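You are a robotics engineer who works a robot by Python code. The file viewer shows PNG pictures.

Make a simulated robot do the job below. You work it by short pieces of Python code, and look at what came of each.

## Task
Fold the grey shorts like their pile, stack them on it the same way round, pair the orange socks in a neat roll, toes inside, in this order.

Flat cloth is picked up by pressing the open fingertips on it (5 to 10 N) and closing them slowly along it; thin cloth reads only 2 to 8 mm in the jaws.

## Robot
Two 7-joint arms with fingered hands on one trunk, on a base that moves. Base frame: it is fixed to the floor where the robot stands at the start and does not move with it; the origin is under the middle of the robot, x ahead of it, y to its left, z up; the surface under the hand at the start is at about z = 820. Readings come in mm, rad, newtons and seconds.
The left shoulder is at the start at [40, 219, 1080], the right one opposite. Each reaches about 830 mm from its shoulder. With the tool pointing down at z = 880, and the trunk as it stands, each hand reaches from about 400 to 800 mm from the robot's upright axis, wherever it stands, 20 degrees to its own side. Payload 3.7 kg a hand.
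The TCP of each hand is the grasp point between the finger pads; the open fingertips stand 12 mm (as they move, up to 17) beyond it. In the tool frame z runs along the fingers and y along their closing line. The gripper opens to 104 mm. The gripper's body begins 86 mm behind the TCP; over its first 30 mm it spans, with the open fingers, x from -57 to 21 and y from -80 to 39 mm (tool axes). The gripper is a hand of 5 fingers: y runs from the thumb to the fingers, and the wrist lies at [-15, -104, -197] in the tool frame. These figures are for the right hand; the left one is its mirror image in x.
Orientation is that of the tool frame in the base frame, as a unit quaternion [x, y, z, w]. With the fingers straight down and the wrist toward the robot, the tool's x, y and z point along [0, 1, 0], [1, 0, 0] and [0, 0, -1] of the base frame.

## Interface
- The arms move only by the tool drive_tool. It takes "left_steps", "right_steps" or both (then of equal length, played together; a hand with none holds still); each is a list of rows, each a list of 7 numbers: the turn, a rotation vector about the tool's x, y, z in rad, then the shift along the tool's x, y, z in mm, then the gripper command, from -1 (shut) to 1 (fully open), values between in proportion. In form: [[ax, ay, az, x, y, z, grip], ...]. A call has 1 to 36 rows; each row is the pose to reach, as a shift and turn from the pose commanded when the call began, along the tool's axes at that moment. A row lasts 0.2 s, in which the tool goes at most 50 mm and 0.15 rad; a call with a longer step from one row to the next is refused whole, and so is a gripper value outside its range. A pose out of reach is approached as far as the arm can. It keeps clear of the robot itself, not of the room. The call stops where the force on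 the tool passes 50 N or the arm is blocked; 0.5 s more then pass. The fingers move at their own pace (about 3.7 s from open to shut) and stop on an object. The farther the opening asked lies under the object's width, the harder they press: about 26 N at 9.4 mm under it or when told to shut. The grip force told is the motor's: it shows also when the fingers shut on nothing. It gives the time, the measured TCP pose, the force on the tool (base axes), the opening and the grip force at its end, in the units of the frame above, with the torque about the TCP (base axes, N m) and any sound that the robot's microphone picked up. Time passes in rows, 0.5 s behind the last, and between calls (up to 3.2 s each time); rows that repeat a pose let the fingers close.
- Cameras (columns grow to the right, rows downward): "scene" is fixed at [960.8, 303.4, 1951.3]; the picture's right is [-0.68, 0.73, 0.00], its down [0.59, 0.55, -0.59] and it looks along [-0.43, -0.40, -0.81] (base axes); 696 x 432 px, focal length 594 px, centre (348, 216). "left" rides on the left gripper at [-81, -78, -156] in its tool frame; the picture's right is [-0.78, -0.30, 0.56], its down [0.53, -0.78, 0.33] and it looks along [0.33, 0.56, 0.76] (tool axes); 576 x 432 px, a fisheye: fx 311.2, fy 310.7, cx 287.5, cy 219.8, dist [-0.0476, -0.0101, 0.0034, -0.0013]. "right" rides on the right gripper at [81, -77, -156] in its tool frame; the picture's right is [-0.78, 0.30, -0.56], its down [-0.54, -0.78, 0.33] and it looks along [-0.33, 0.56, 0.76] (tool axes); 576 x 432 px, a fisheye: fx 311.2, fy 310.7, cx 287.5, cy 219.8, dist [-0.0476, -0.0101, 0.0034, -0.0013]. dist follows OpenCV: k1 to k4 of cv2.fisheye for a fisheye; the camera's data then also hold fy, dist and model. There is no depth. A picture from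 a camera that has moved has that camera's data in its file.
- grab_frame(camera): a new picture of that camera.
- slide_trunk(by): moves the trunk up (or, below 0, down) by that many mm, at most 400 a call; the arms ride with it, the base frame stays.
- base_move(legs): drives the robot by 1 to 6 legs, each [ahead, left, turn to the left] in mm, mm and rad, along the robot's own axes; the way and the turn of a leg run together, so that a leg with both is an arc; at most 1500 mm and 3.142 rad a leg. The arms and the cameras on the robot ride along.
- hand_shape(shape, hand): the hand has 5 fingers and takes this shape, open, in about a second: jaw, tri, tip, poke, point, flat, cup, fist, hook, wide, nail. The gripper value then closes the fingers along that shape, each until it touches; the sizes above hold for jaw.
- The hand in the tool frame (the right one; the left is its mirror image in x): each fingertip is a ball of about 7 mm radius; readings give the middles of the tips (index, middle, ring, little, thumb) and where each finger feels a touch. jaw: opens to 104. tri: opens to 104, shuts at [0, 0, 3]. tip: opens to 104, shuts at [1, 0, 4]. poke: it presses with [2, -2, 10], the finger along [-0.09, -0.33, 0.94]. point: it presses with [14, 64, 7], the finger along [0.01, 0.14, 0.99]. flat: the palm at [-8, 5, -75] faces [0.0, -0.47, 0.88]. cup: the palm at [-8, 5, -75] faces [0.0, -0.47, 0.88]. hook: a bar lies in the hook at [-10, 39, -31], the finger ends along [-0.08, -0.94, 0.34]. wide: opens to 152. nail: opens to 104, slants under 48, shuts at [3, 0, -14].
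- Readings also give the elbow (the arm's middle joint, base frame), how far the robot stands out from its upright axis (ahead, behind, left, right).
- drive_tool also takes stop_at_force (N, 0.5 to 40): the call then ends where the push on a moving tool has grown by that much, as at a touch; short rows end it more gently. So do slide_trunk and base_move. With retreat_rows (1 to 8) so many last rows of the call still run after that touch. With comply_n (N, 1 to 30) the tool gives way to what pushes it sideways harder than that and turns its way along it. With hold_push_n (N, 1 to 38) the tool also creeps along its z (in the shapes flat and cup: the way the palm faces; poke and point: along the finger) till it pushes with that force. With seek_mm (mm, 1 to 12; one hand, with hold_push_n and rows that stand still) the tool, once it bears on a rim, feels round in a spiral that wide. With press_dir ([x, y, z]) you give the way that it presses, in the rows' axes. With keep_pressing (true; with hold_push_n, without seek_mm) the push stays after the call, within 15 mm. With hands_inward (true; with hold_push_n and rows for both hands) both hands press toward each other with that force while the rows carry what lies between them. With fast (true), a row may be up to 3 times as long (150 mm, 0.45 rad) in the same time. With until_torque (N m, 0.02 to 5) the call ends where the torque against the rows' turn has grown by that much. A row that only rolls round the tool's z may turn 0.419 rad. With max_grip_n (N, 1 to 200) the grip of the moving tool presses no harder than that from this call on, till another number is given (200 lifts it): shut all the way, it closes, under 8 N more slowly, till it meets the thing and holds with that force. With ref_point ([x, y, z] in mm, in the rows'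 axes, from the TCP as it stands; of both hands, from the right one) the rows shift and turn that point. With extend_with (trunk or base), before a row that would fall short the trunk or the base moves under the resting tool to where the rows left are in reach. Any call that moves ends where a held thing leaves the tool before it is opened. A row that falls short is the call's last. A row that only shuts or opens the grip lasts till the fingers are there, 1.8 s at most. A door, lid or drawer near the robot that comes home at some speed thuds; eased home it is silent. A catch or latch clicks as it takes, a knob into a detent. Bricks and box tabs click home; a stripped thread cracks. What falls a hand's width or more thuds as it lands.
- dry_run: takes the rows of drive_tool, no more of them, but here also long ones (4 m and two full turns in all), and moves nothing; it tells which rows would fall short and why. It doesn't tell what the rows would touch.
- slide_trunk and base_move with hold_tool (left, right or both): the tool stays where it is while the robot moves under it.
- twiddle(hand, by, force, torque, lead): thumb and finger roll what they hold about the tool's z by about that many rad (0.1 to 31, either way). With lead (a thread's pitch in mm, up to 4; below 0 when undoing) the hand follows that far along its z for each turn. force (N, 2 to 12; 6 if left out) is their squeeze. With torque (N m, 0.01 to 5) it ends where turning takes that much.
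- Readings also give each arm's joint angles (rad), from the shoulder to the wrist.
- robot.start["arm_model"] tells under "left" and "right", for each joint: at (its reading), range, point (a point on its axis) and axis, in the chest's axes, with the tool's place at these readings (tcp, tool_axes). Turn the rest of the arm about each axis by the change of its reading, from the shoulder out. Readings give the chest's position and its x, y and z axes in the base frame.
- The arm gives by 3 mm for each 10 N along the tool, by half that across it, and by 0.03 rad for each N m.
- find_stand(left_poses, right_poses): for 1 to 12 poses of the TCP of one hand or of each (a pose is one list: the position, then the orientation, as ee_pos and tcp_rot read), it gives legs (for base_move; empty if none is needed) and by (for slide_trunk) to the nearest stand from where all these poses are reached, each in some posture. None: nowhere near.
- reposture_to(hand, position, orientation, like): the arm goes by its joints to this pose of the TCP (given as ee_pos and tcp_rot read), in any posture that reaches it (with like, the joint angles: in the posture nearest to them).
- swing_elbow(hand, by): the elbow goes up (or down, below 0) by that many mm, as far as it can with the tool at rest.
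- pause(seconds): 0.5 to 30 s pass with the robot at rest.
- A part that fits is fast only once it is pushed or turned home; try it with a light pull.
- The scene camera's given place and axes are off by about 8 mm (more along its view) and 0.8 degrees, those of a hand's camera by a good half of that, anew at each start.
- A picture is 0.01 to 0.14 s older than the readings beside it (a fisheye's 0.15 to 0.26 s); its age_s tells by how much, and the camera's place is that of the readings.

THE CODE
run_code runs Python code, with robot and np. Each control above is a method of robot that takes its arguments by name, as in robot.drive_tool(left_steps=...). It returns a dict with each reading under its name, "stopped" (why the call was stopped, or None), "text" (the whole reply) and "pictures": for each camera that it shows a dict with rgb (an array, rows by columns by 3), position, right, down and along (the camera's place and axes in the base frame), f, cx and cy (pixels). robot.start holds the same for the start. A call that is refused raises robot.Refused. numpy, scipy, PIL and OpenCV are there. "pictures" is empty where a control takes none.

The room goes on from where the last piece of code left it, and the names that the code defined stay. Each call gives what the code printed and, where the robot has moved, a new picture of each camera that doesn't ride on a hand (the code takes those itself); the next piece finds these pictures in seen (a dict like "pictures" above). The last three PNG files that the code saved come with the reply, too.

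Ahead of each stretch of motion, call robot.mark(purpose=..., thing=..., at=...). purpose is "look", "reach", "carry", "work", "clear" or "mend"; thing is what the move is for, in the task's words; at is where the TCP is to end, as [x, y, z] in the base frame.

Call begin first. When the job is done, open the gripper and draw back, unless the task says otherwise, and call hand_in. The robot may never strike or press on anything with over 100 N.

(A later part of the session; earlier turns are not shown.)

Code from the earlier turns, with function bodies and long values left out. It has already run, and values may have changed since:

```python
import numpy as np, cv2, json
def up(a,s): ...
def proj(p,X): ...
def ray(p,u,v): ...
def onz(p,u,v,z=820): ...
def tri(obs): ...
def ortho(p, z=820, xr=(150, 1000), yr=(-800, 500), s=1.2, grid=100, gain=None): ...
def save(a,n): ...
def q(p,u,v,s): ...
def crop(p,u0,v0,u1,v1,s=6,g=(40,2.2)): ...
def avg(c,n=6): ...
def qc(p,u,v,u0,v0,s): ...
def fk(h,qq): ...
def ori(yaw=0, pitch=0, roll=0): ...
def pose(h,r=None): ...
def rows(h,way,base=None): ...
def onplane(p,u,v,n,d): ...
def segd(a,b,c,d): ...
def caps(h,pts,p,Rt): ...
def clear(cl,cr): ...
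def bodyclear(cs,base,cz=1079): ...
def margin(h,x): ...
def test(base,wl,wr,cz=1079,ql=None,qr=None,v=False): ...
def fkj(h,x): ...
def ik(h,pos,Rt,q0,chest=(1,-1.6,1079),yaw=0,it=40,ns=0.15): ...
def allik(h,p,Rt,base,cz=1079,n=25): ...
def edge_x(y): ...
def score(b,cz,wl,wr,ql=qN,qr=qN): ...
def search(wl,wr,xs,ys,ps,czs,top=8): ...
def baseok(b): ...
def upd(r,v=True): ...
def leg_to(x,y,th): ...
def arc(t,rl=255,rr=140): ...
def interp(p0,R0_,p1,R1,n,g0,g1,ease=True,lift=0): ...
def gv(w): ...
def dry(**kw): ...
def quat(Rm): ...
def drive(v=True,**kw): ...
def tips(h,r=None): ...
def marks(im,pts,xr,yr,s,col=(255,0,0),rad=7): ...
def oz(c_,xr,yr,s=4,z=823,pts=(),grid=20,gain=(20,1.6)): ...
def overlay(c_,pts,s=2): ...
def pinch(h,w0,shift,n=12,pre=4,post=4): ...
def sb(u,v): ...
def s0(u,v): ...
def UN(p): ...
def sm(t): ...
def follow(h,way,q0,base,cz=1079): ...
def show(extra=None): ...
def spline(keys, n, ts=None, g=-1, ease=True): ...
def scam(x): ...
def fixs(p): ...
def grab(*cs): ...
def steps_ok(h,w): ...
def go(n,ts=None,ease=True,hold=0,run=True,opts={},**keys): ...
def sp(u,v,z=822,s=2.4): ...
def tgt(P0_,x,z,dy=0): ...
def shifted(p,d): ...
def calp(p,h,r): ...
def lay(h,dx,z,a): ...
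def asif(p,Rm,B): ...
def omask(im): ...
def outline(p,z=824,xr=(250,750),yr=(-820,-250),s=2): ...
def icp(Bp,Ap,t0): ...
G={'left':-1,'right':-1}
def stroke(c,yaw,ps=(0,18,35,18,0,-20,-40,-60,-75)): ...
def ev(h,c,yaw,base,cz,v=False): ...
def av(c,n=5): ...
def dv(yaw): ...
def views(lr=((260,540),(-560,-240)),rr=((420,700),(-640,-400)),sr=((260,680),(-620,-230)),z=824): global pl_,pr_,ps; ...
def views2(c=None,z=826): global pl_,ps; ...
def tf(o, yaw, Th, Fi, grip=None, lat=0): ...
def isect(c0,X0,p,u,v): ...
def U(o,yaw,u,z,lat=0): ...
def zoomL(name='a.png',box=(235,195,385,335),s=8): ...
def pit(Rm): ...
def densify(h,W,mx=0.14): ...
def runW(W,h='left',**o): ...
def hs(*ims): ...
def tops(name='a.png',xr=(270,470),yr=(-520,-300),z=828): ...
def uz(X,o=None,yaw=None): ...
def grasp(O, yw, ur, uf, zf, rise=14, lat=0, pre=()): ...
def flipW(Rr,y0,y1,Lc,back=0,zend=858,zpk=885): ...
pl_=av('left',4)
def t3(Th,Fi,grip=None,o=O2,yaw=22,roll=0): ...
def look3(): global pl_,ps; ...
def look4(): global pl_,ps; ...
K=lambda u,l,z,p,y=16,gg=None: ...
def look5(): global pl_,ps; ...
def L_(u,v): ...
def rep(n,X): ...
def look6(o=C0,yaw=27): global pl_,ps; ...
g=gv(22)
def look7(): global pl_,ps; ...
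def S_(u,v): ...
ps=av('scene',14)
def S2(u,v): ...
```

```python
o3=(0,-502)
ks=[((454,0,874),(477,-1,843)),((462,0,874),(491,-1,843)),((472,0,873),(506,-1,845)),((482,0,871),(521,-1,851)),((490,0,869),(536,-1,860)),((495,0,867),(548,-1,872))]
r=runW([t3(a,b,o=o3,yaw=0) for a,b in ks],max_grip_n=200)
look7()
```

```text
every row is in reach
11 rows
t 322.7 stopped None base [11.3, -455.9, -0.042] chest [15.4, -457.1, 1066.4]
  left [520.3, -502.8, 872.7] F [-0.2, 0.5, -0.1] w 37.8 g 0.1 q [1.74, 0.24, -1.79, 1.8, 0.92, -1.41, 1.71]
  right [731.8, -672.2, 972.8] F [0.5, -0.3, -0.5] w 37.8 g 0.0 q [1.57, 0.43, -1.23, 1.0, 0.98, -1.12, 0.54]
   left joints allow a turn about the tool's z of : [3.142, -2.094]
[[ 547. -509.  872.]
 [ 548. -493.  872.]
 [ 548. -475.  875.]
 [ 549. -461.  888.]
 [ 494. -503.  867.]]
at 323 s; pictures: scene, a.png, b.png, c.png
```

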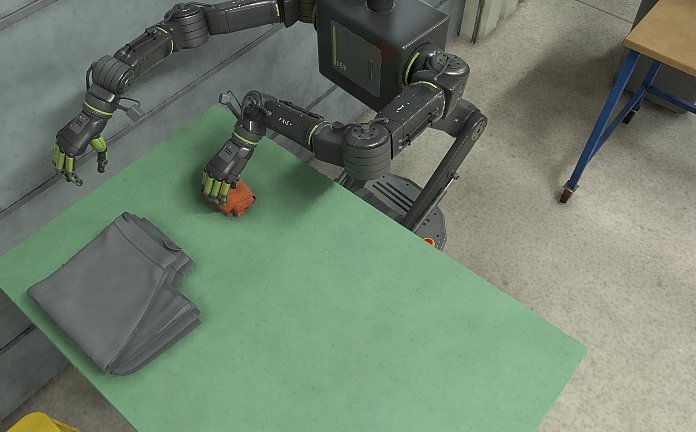

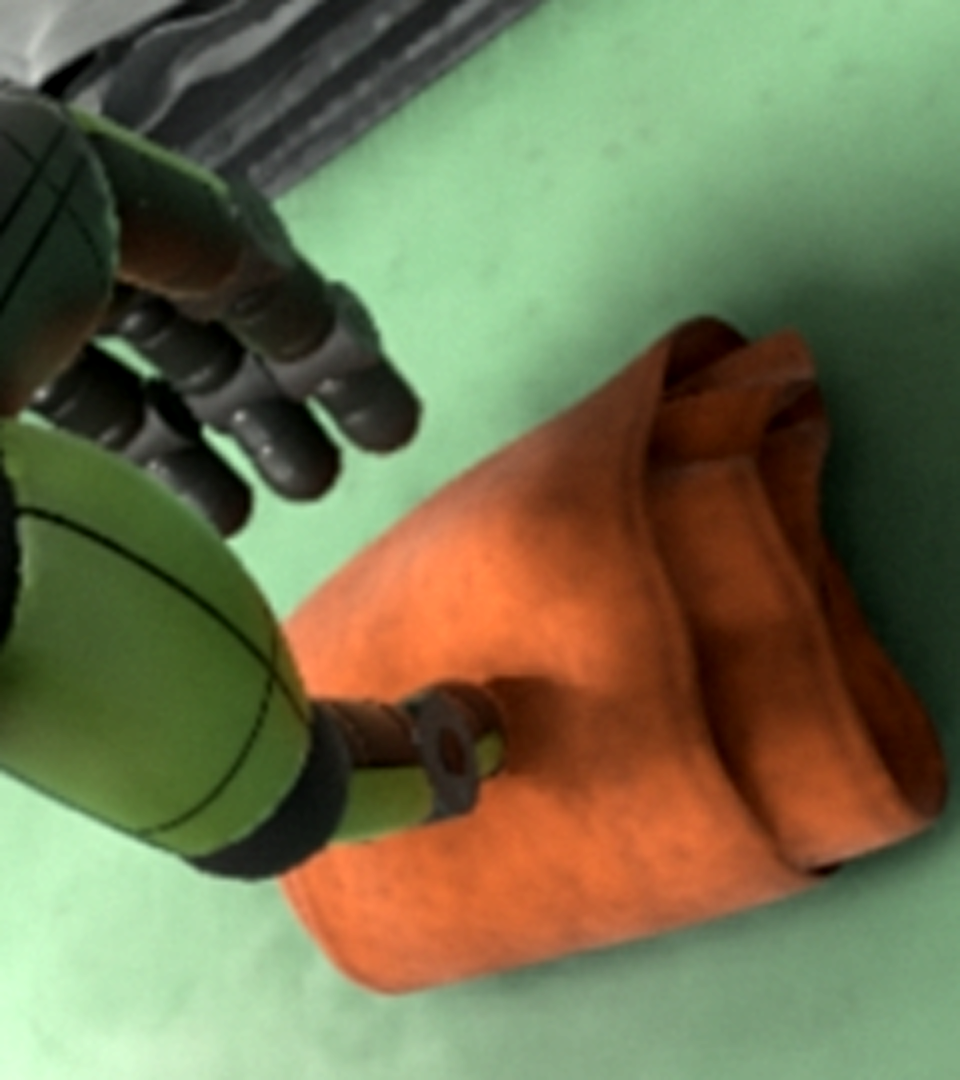

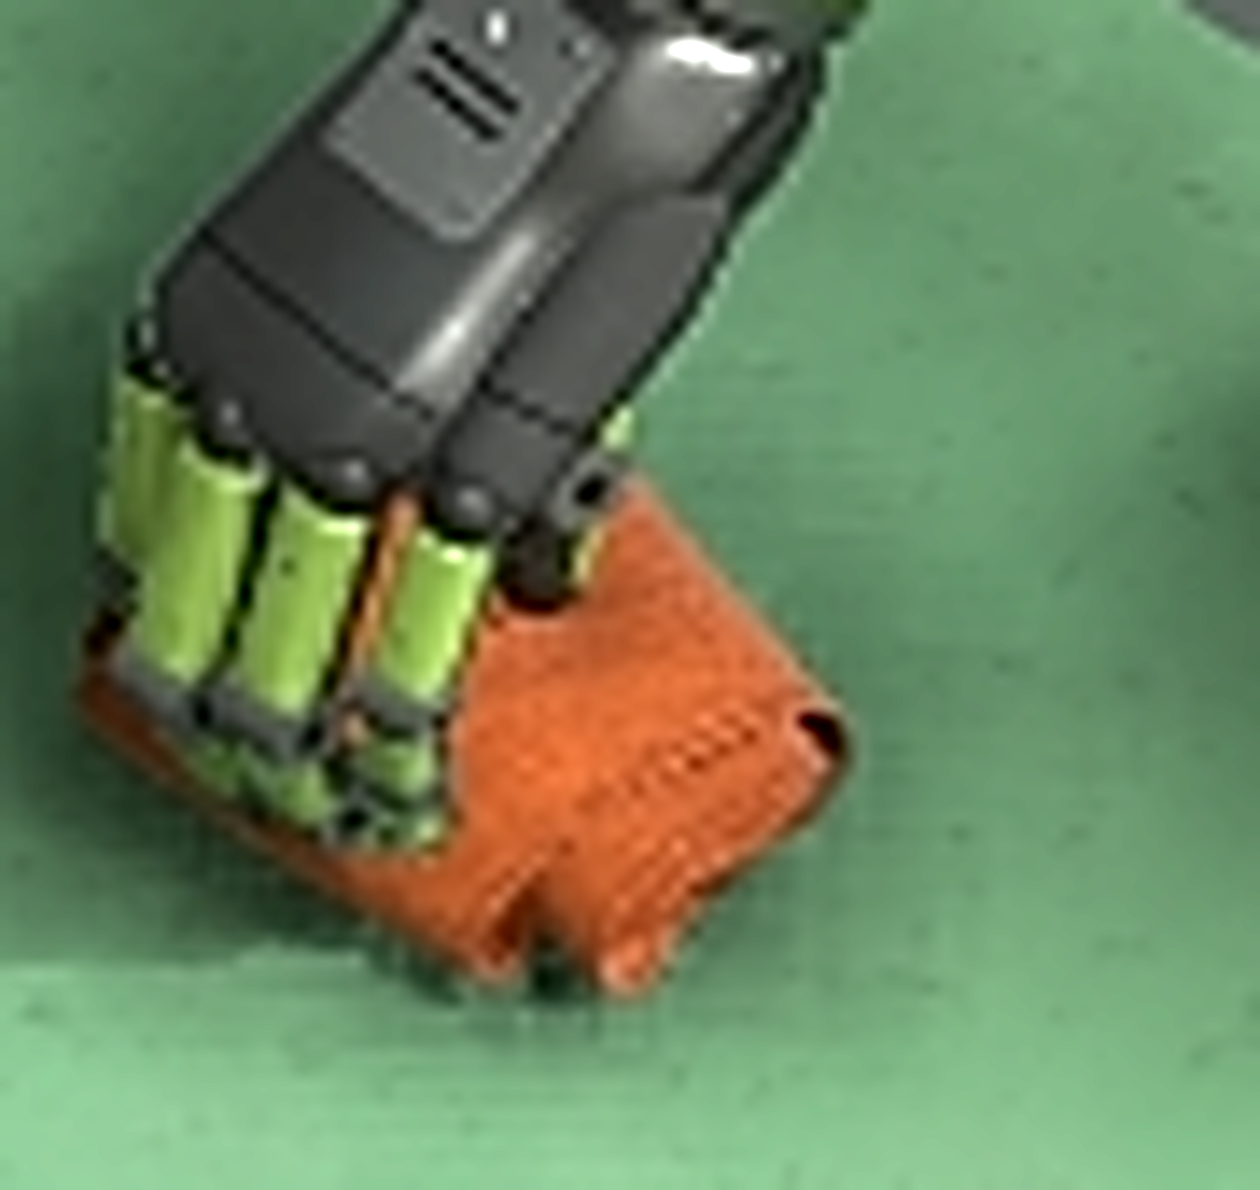

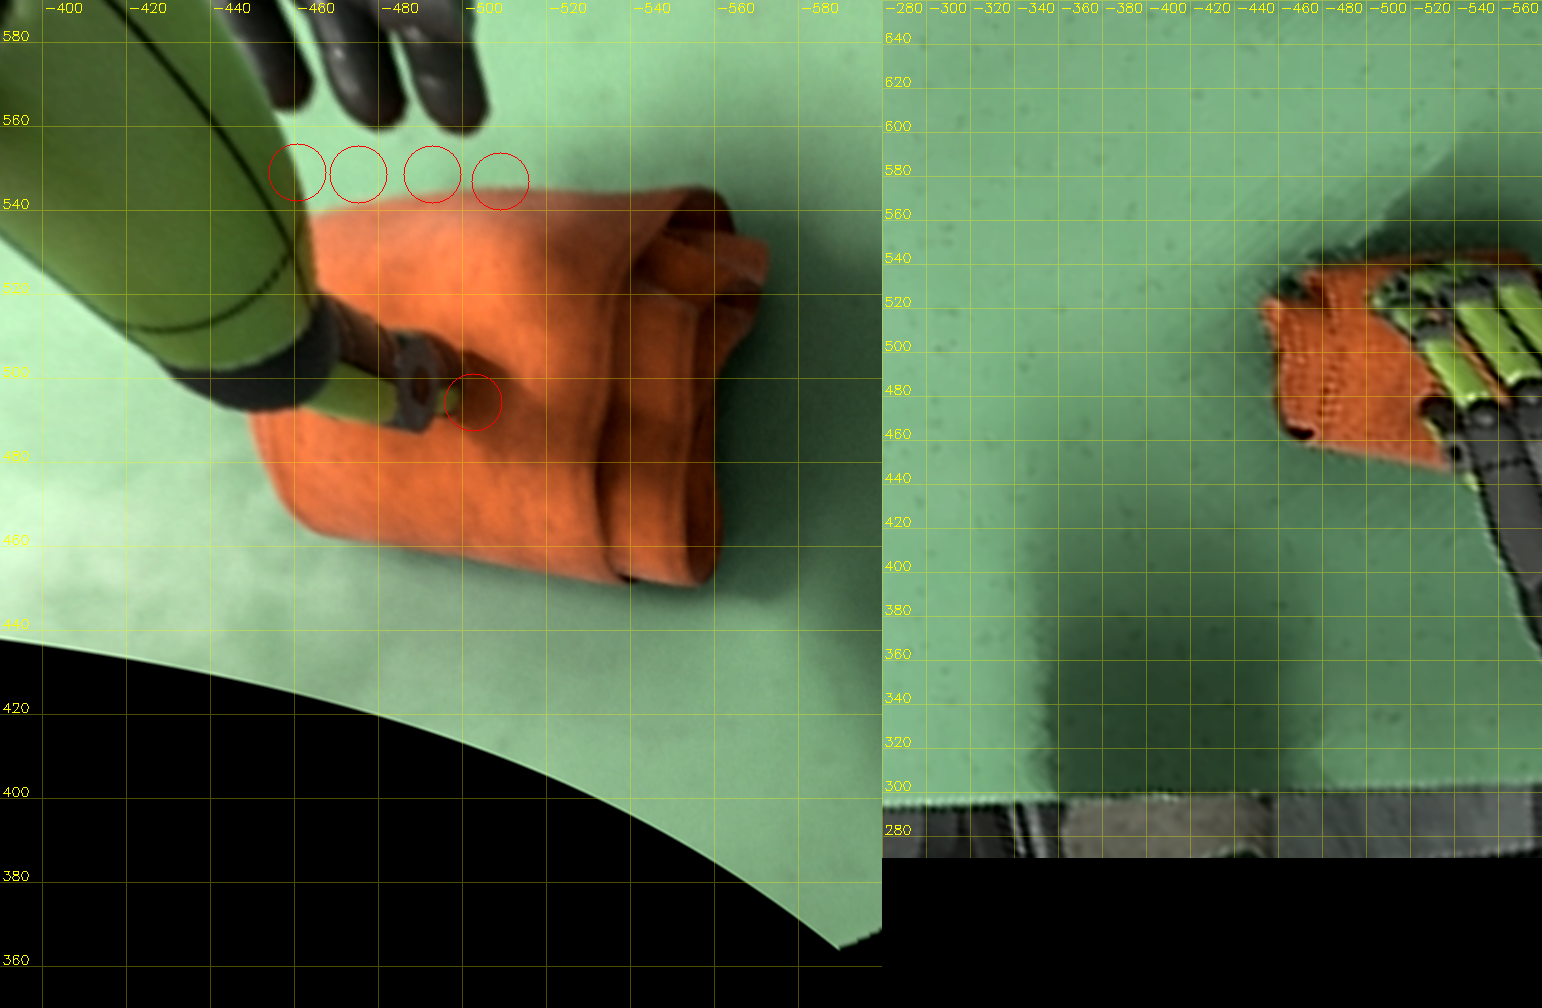

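```python
robot.mark(purpose="clear",thing="orange socks (roll)",at=[512,-500,915])
r=go(10,left=[(np.array([519,-503,892.]),ori(-6,6,0),gv(48)),(np.array([512,-500,915.]),ori(-45,5,0),gv(85))])
pl_=av('left',4); ps=av('scene',10)
save(crop(pl_,245,180,485,420,5,g=(10,1.3)),'a.png')
save(crop(ps,185,155,275,235,14,g=(15,1.5)),'b.png')
tops('c.png',(400,620),(-610,-400),845)
print(pl_['position'])
```

```text
every row is in reach
t 325.6 stopped None base [11.3, -455.9, -0.042] chest [15.6, -456.6, 1066.3]
  left [511.8, -499.8, 914.7] F [0.0, 0.1, -0.3] w 87.2 g 0.1 q [1.78, 0.48, -1.71, 1.82, 1.26, -0.9, 0.76]
  right [731.8, -671.8, 973.0] F [-0.1, 0.0, -0.5] w 37.8 g 0.0 q [1.57, 0.43, -1.23, 1.0, 0.98, -1.12, 0.54]
   left joints allow a turn about the tool's z of : [2.269, -2.967]
[ 391.00286861 -489.35037504 1063.69036974]
at 326 s; pictures: scene, a.png, b.png, c.png
```

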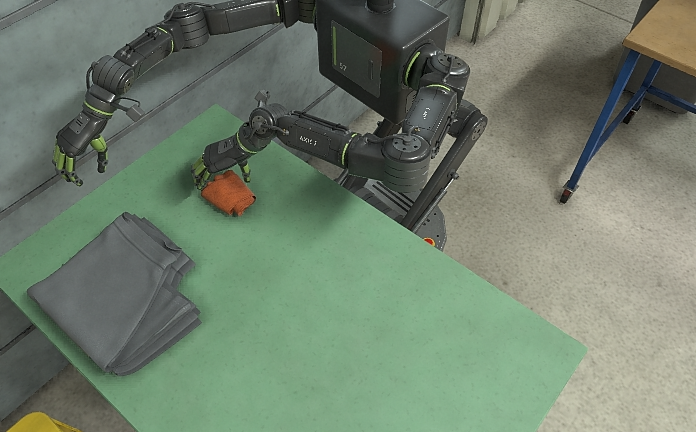

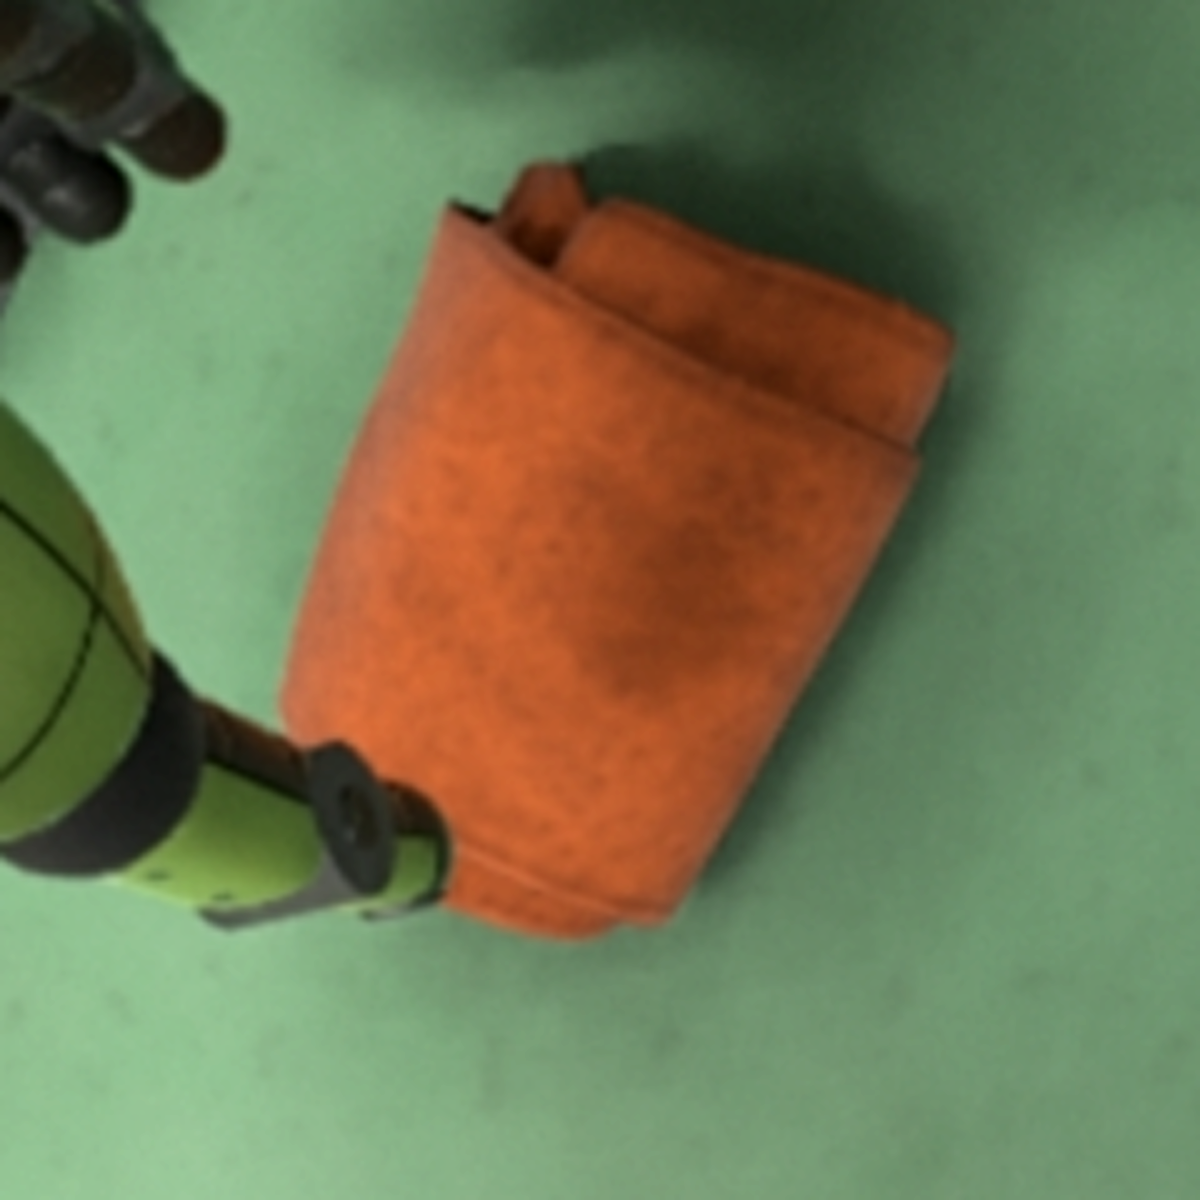

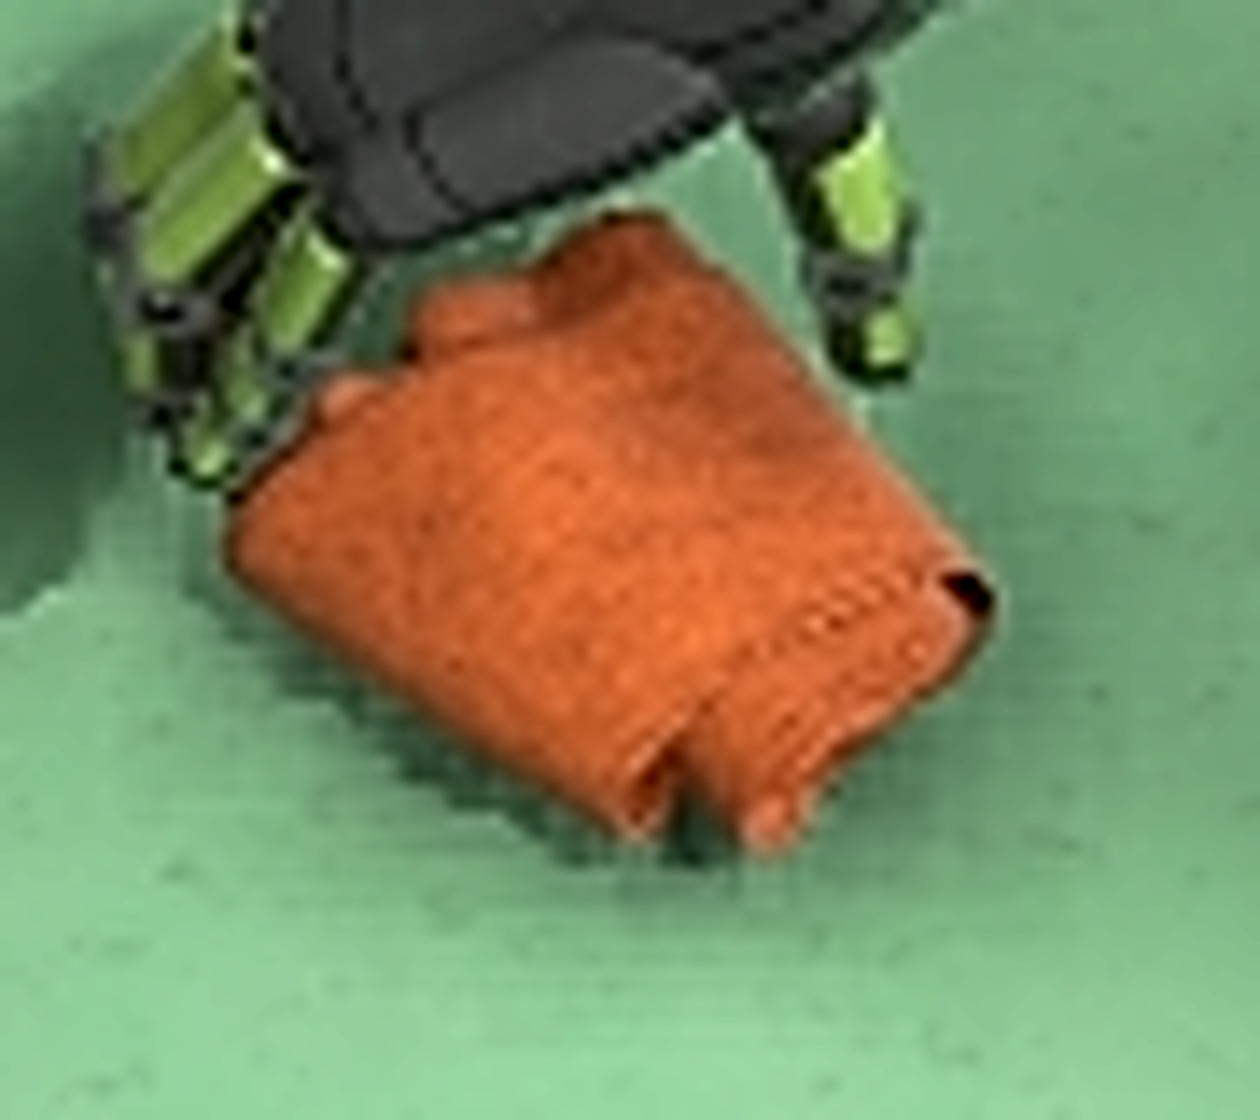

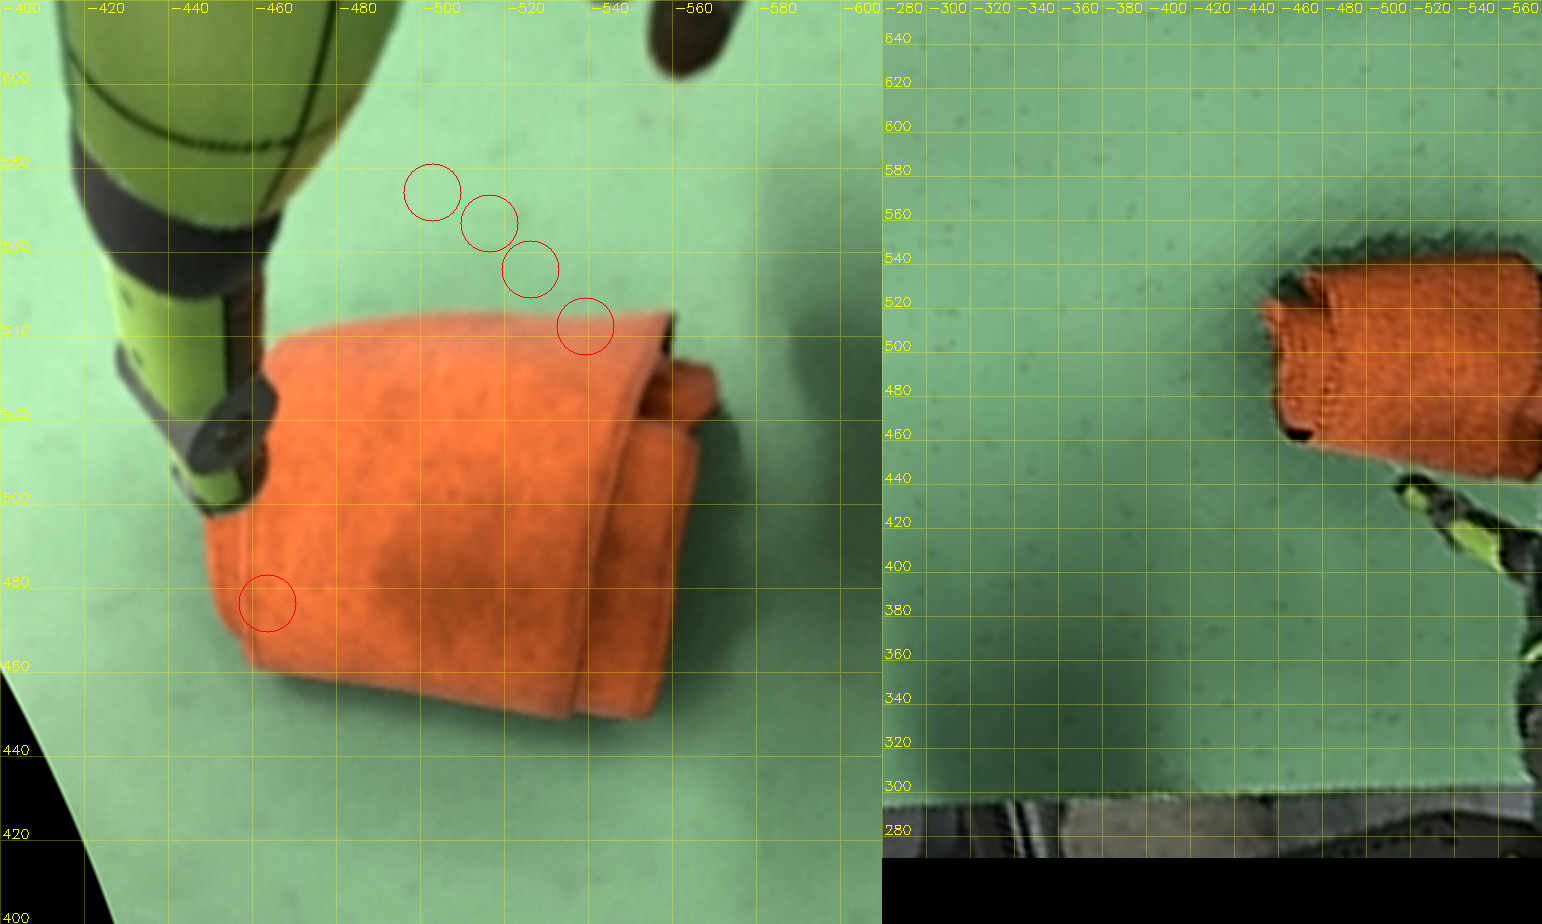

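```python
robot.mark(purpose="reach",thing="orange socks (pat the roll's ends even)",at=[506,-508,836])
r=upd(robot.hand_shape(shape='wide',hand='left'))
G['left']=1.0
p,Rm=pose('left')
print(((tips('left')-p)@Rm).round(0))
r=go(9,left=[(np.array([507,-507,893.]),ori(-85,0,0),1.0),(np.array([506,-508,868.]),ori(-94,0,0),1.0)])
print(tips('left').round(0))
def look8():
    global pl_,ps
    pl_=av('left',4); ps=av('scene',10)
    save(crop(pl_,170,130,490,430,4,g=(10,1.3)),'a.png')
    save(crop(ps,185,155,275,235,14,g=(15,1.5)),'b.png')
    tops('c.png',(400,620),(-610,-400),845)
look8()
```

```text
t 326.5 stopped None base [11.3, -455.9, -0.042] chest [15.6, -456.7, 1066.3]
  left [512.1, -499.5, 914.7] F [-0.2, 0.1, -0.3] w 149.9 g 0.0 q [1.78, 0.48, -1.71, 1.82, 1.26, -0.9, 0.76]
  right [731.8, -671.9, 973.0] F [-0.2, 0.1, -0.5] w 37.8 g 0.0 q [1.57, 0.43, -1.23, 1.0, 0.98, -1.12, 0.54]
[[ -6.  81. -13.]
 [ 12.  81. -11.]
 [ 27.  82. -15.]
 [ 45.  73. -32.]
 [  1. -83. -14.]]
every row is in reach
t 329.2 stopped None base [11.3, -455.9, -0.042] chest [15.8, -456.8, 1066.3]
  left [505.8, -508.4, 867.9] F [0.0, 0.0, -0.2] w 152.0 g 0.1 q [1.55, 0.37, -1.54, 1.41, 1.92, -1.05, -0.65]
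  right [731.8, -672.0, 972.9] F [-0.2, 0.0, -0.4] w 37.8 g 0.1 q [1.57, 0.43, -1.23, 1.0, 0.98, -1.12, 0.54]
   left joints allow a turn about the tool's z of : [1.222, -3.491]
[[ 495. -590.  883.]
 [ 513. -592.  881.]
 [ 528. -593.  885.]
 [ 546. -588.  904.]
 [ 511. -424.  882.]]
at 329 s; pictures: scene, a.png, b.png, c.png
```

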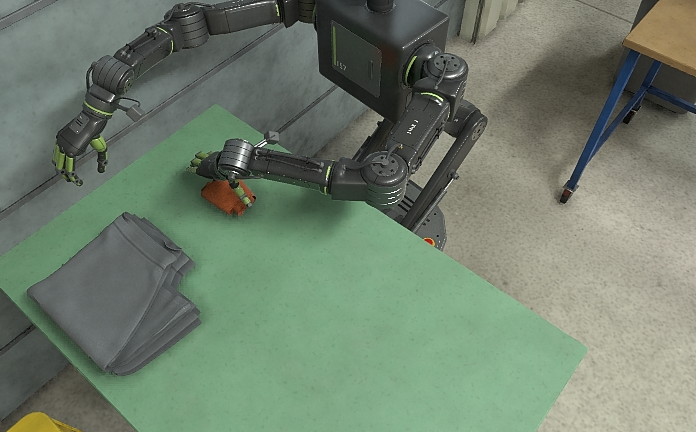

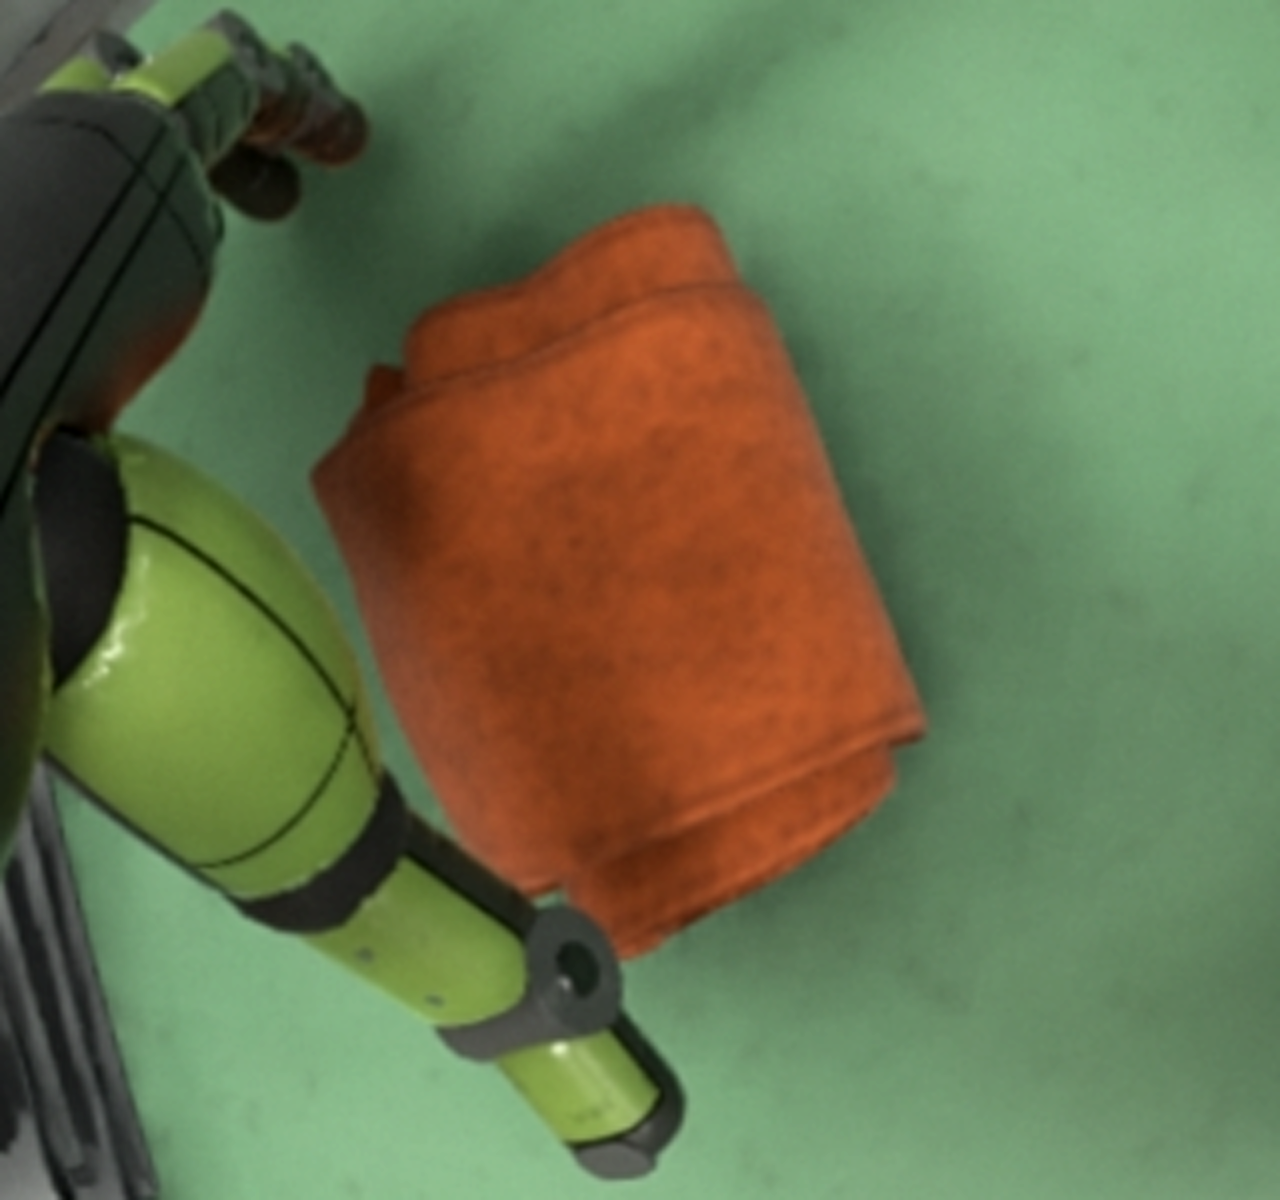

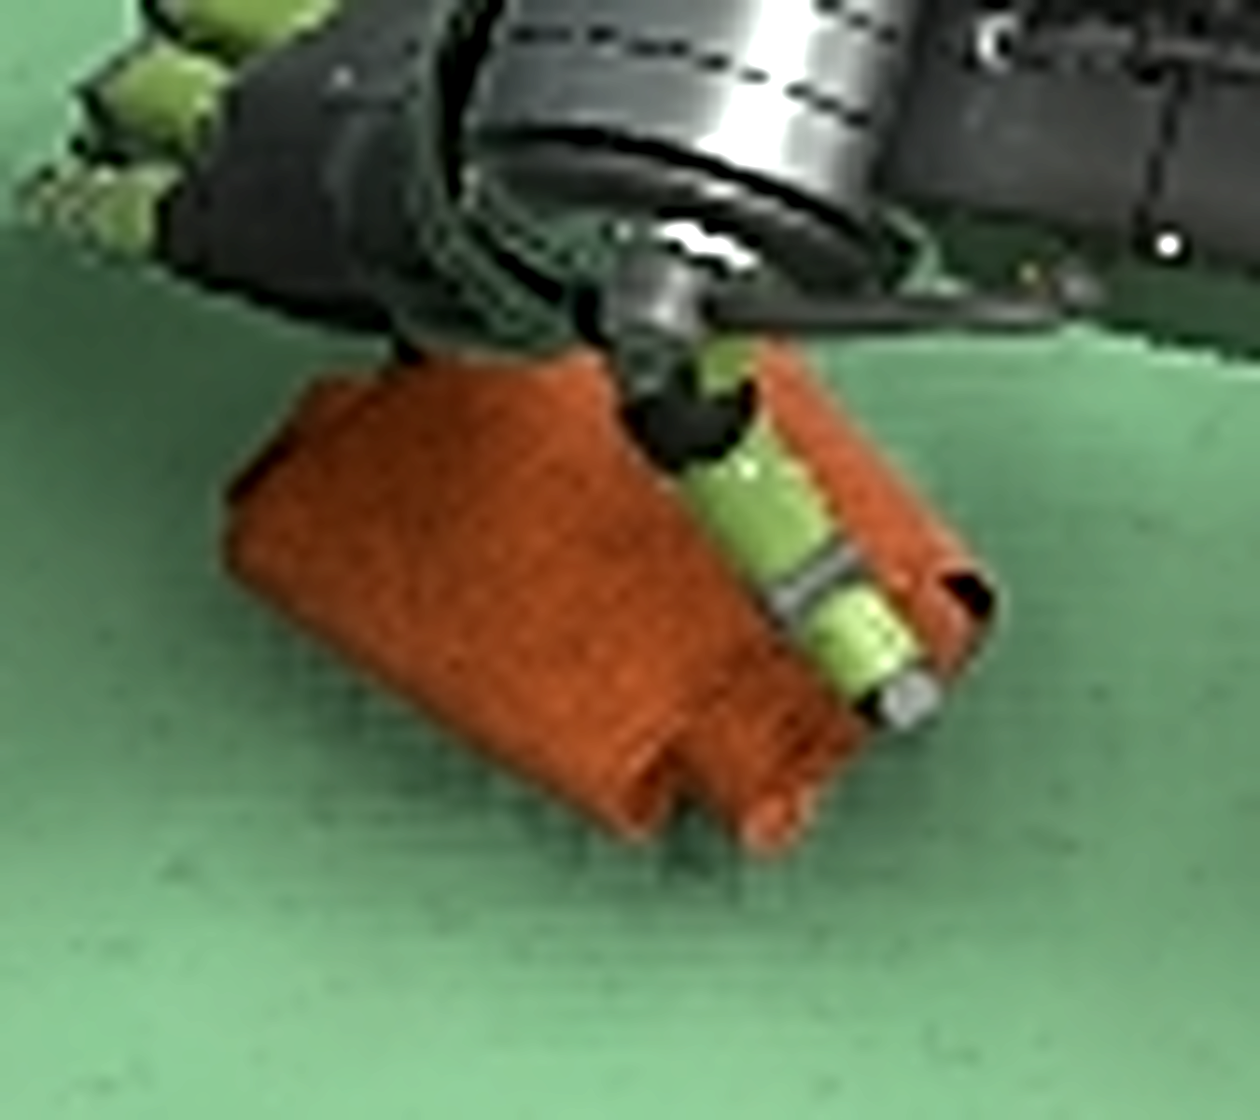

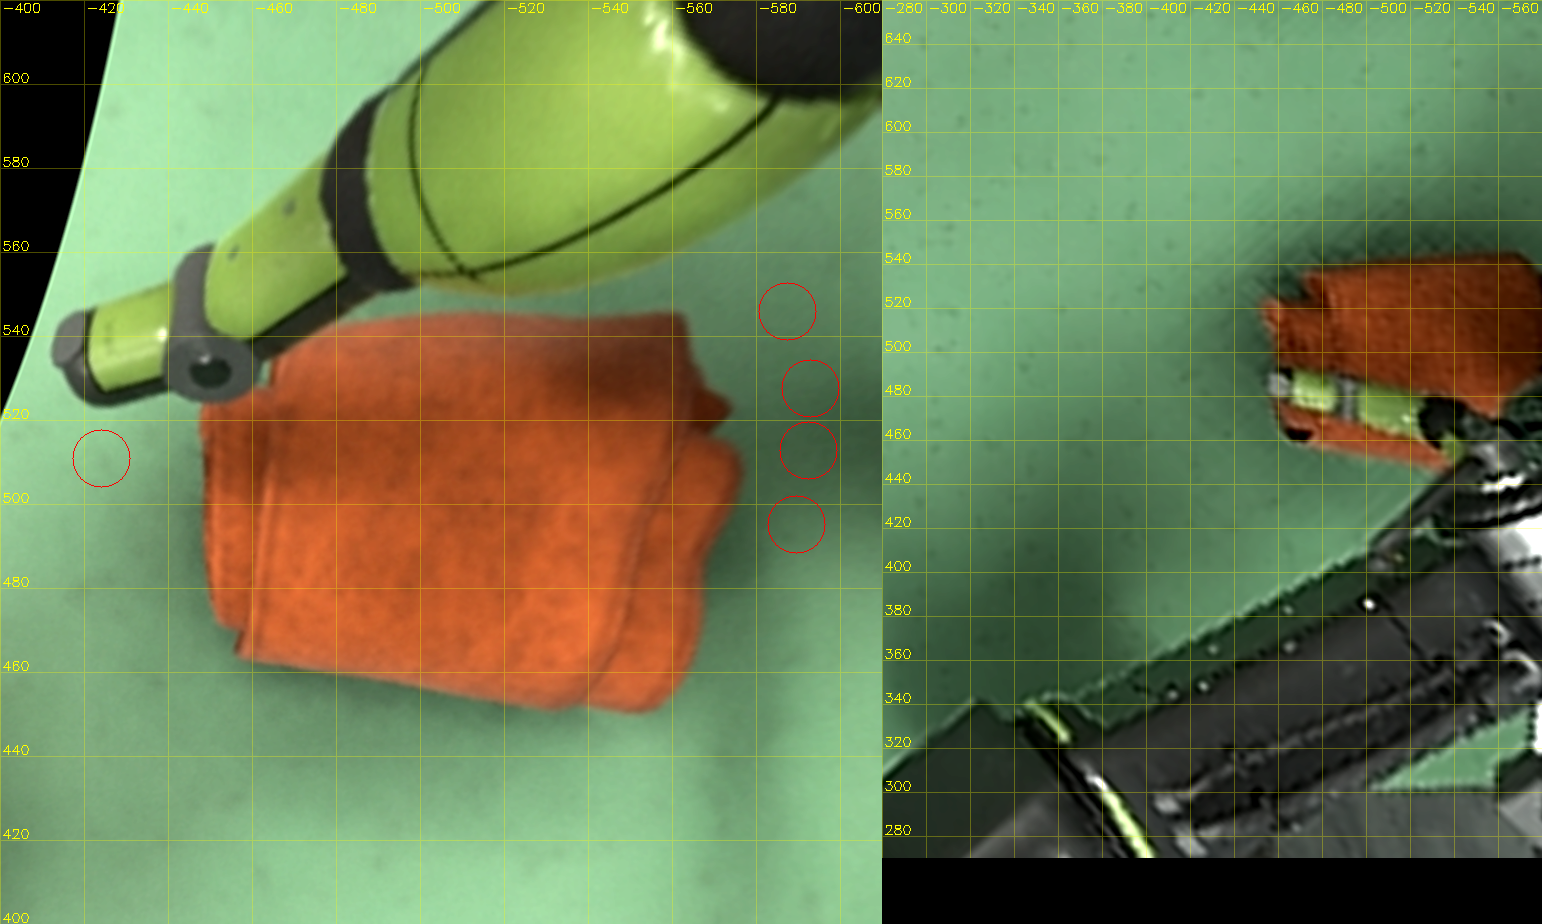

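```python
robot.mark(purpose="work",thing="orange socks (pat the roll's ends even)",at=[506,-509,843])
gw=lambda w:2*w/152-1
seq=[(859,148),(850,144),(842,140),(837,135),(837,129),(838,123),(840,117),(841,111),(842,105),(843,100),(844,95),(844,95),(844,95)]
W=[(np.array([506,-509,z*1.]),ori(-94,0,0),gw(w)) for z,w in seq]
r=runW(W,max_grip_n=4)
print(tips('left').round(0))
look8()
```

```text
every row is in reach
13 rows
t 333.7 stopped None base [11.3, -455.9, -0.042] chest [15.8, -456.8, 1066.3]
  left [506.2, -508.7, 844.1] F [0.0, 0.0, -0.2] w 95.9 g 3.4 q [1.5, 0.36, -1.54, 1.4, 1.9, -1.03, -0.68]
  right [731.8, -672.0, 972.9] F [-0.2, -0.1, -0.4] w 37.8 g 0.0 q [1.57, 0.43, -1.23, 1.0, 0.98, -1.12, 0.54]
   left_mean force : [-0.05, -0.04, -0.32]
   right_mean force : [-0.18, -0.01, -0.39]
   left joints allow a turn about the tool's z of : [1.222, -3.665]
[[ 496. -561.  840.]
 [ 513. -567.  840.]
 [ 529. -563.  844.]
 [ 544. -561.  859.]
 [ 510. -455.  840.]]
at 334 s; pictures: scene, a.png, b.png, c.png
```

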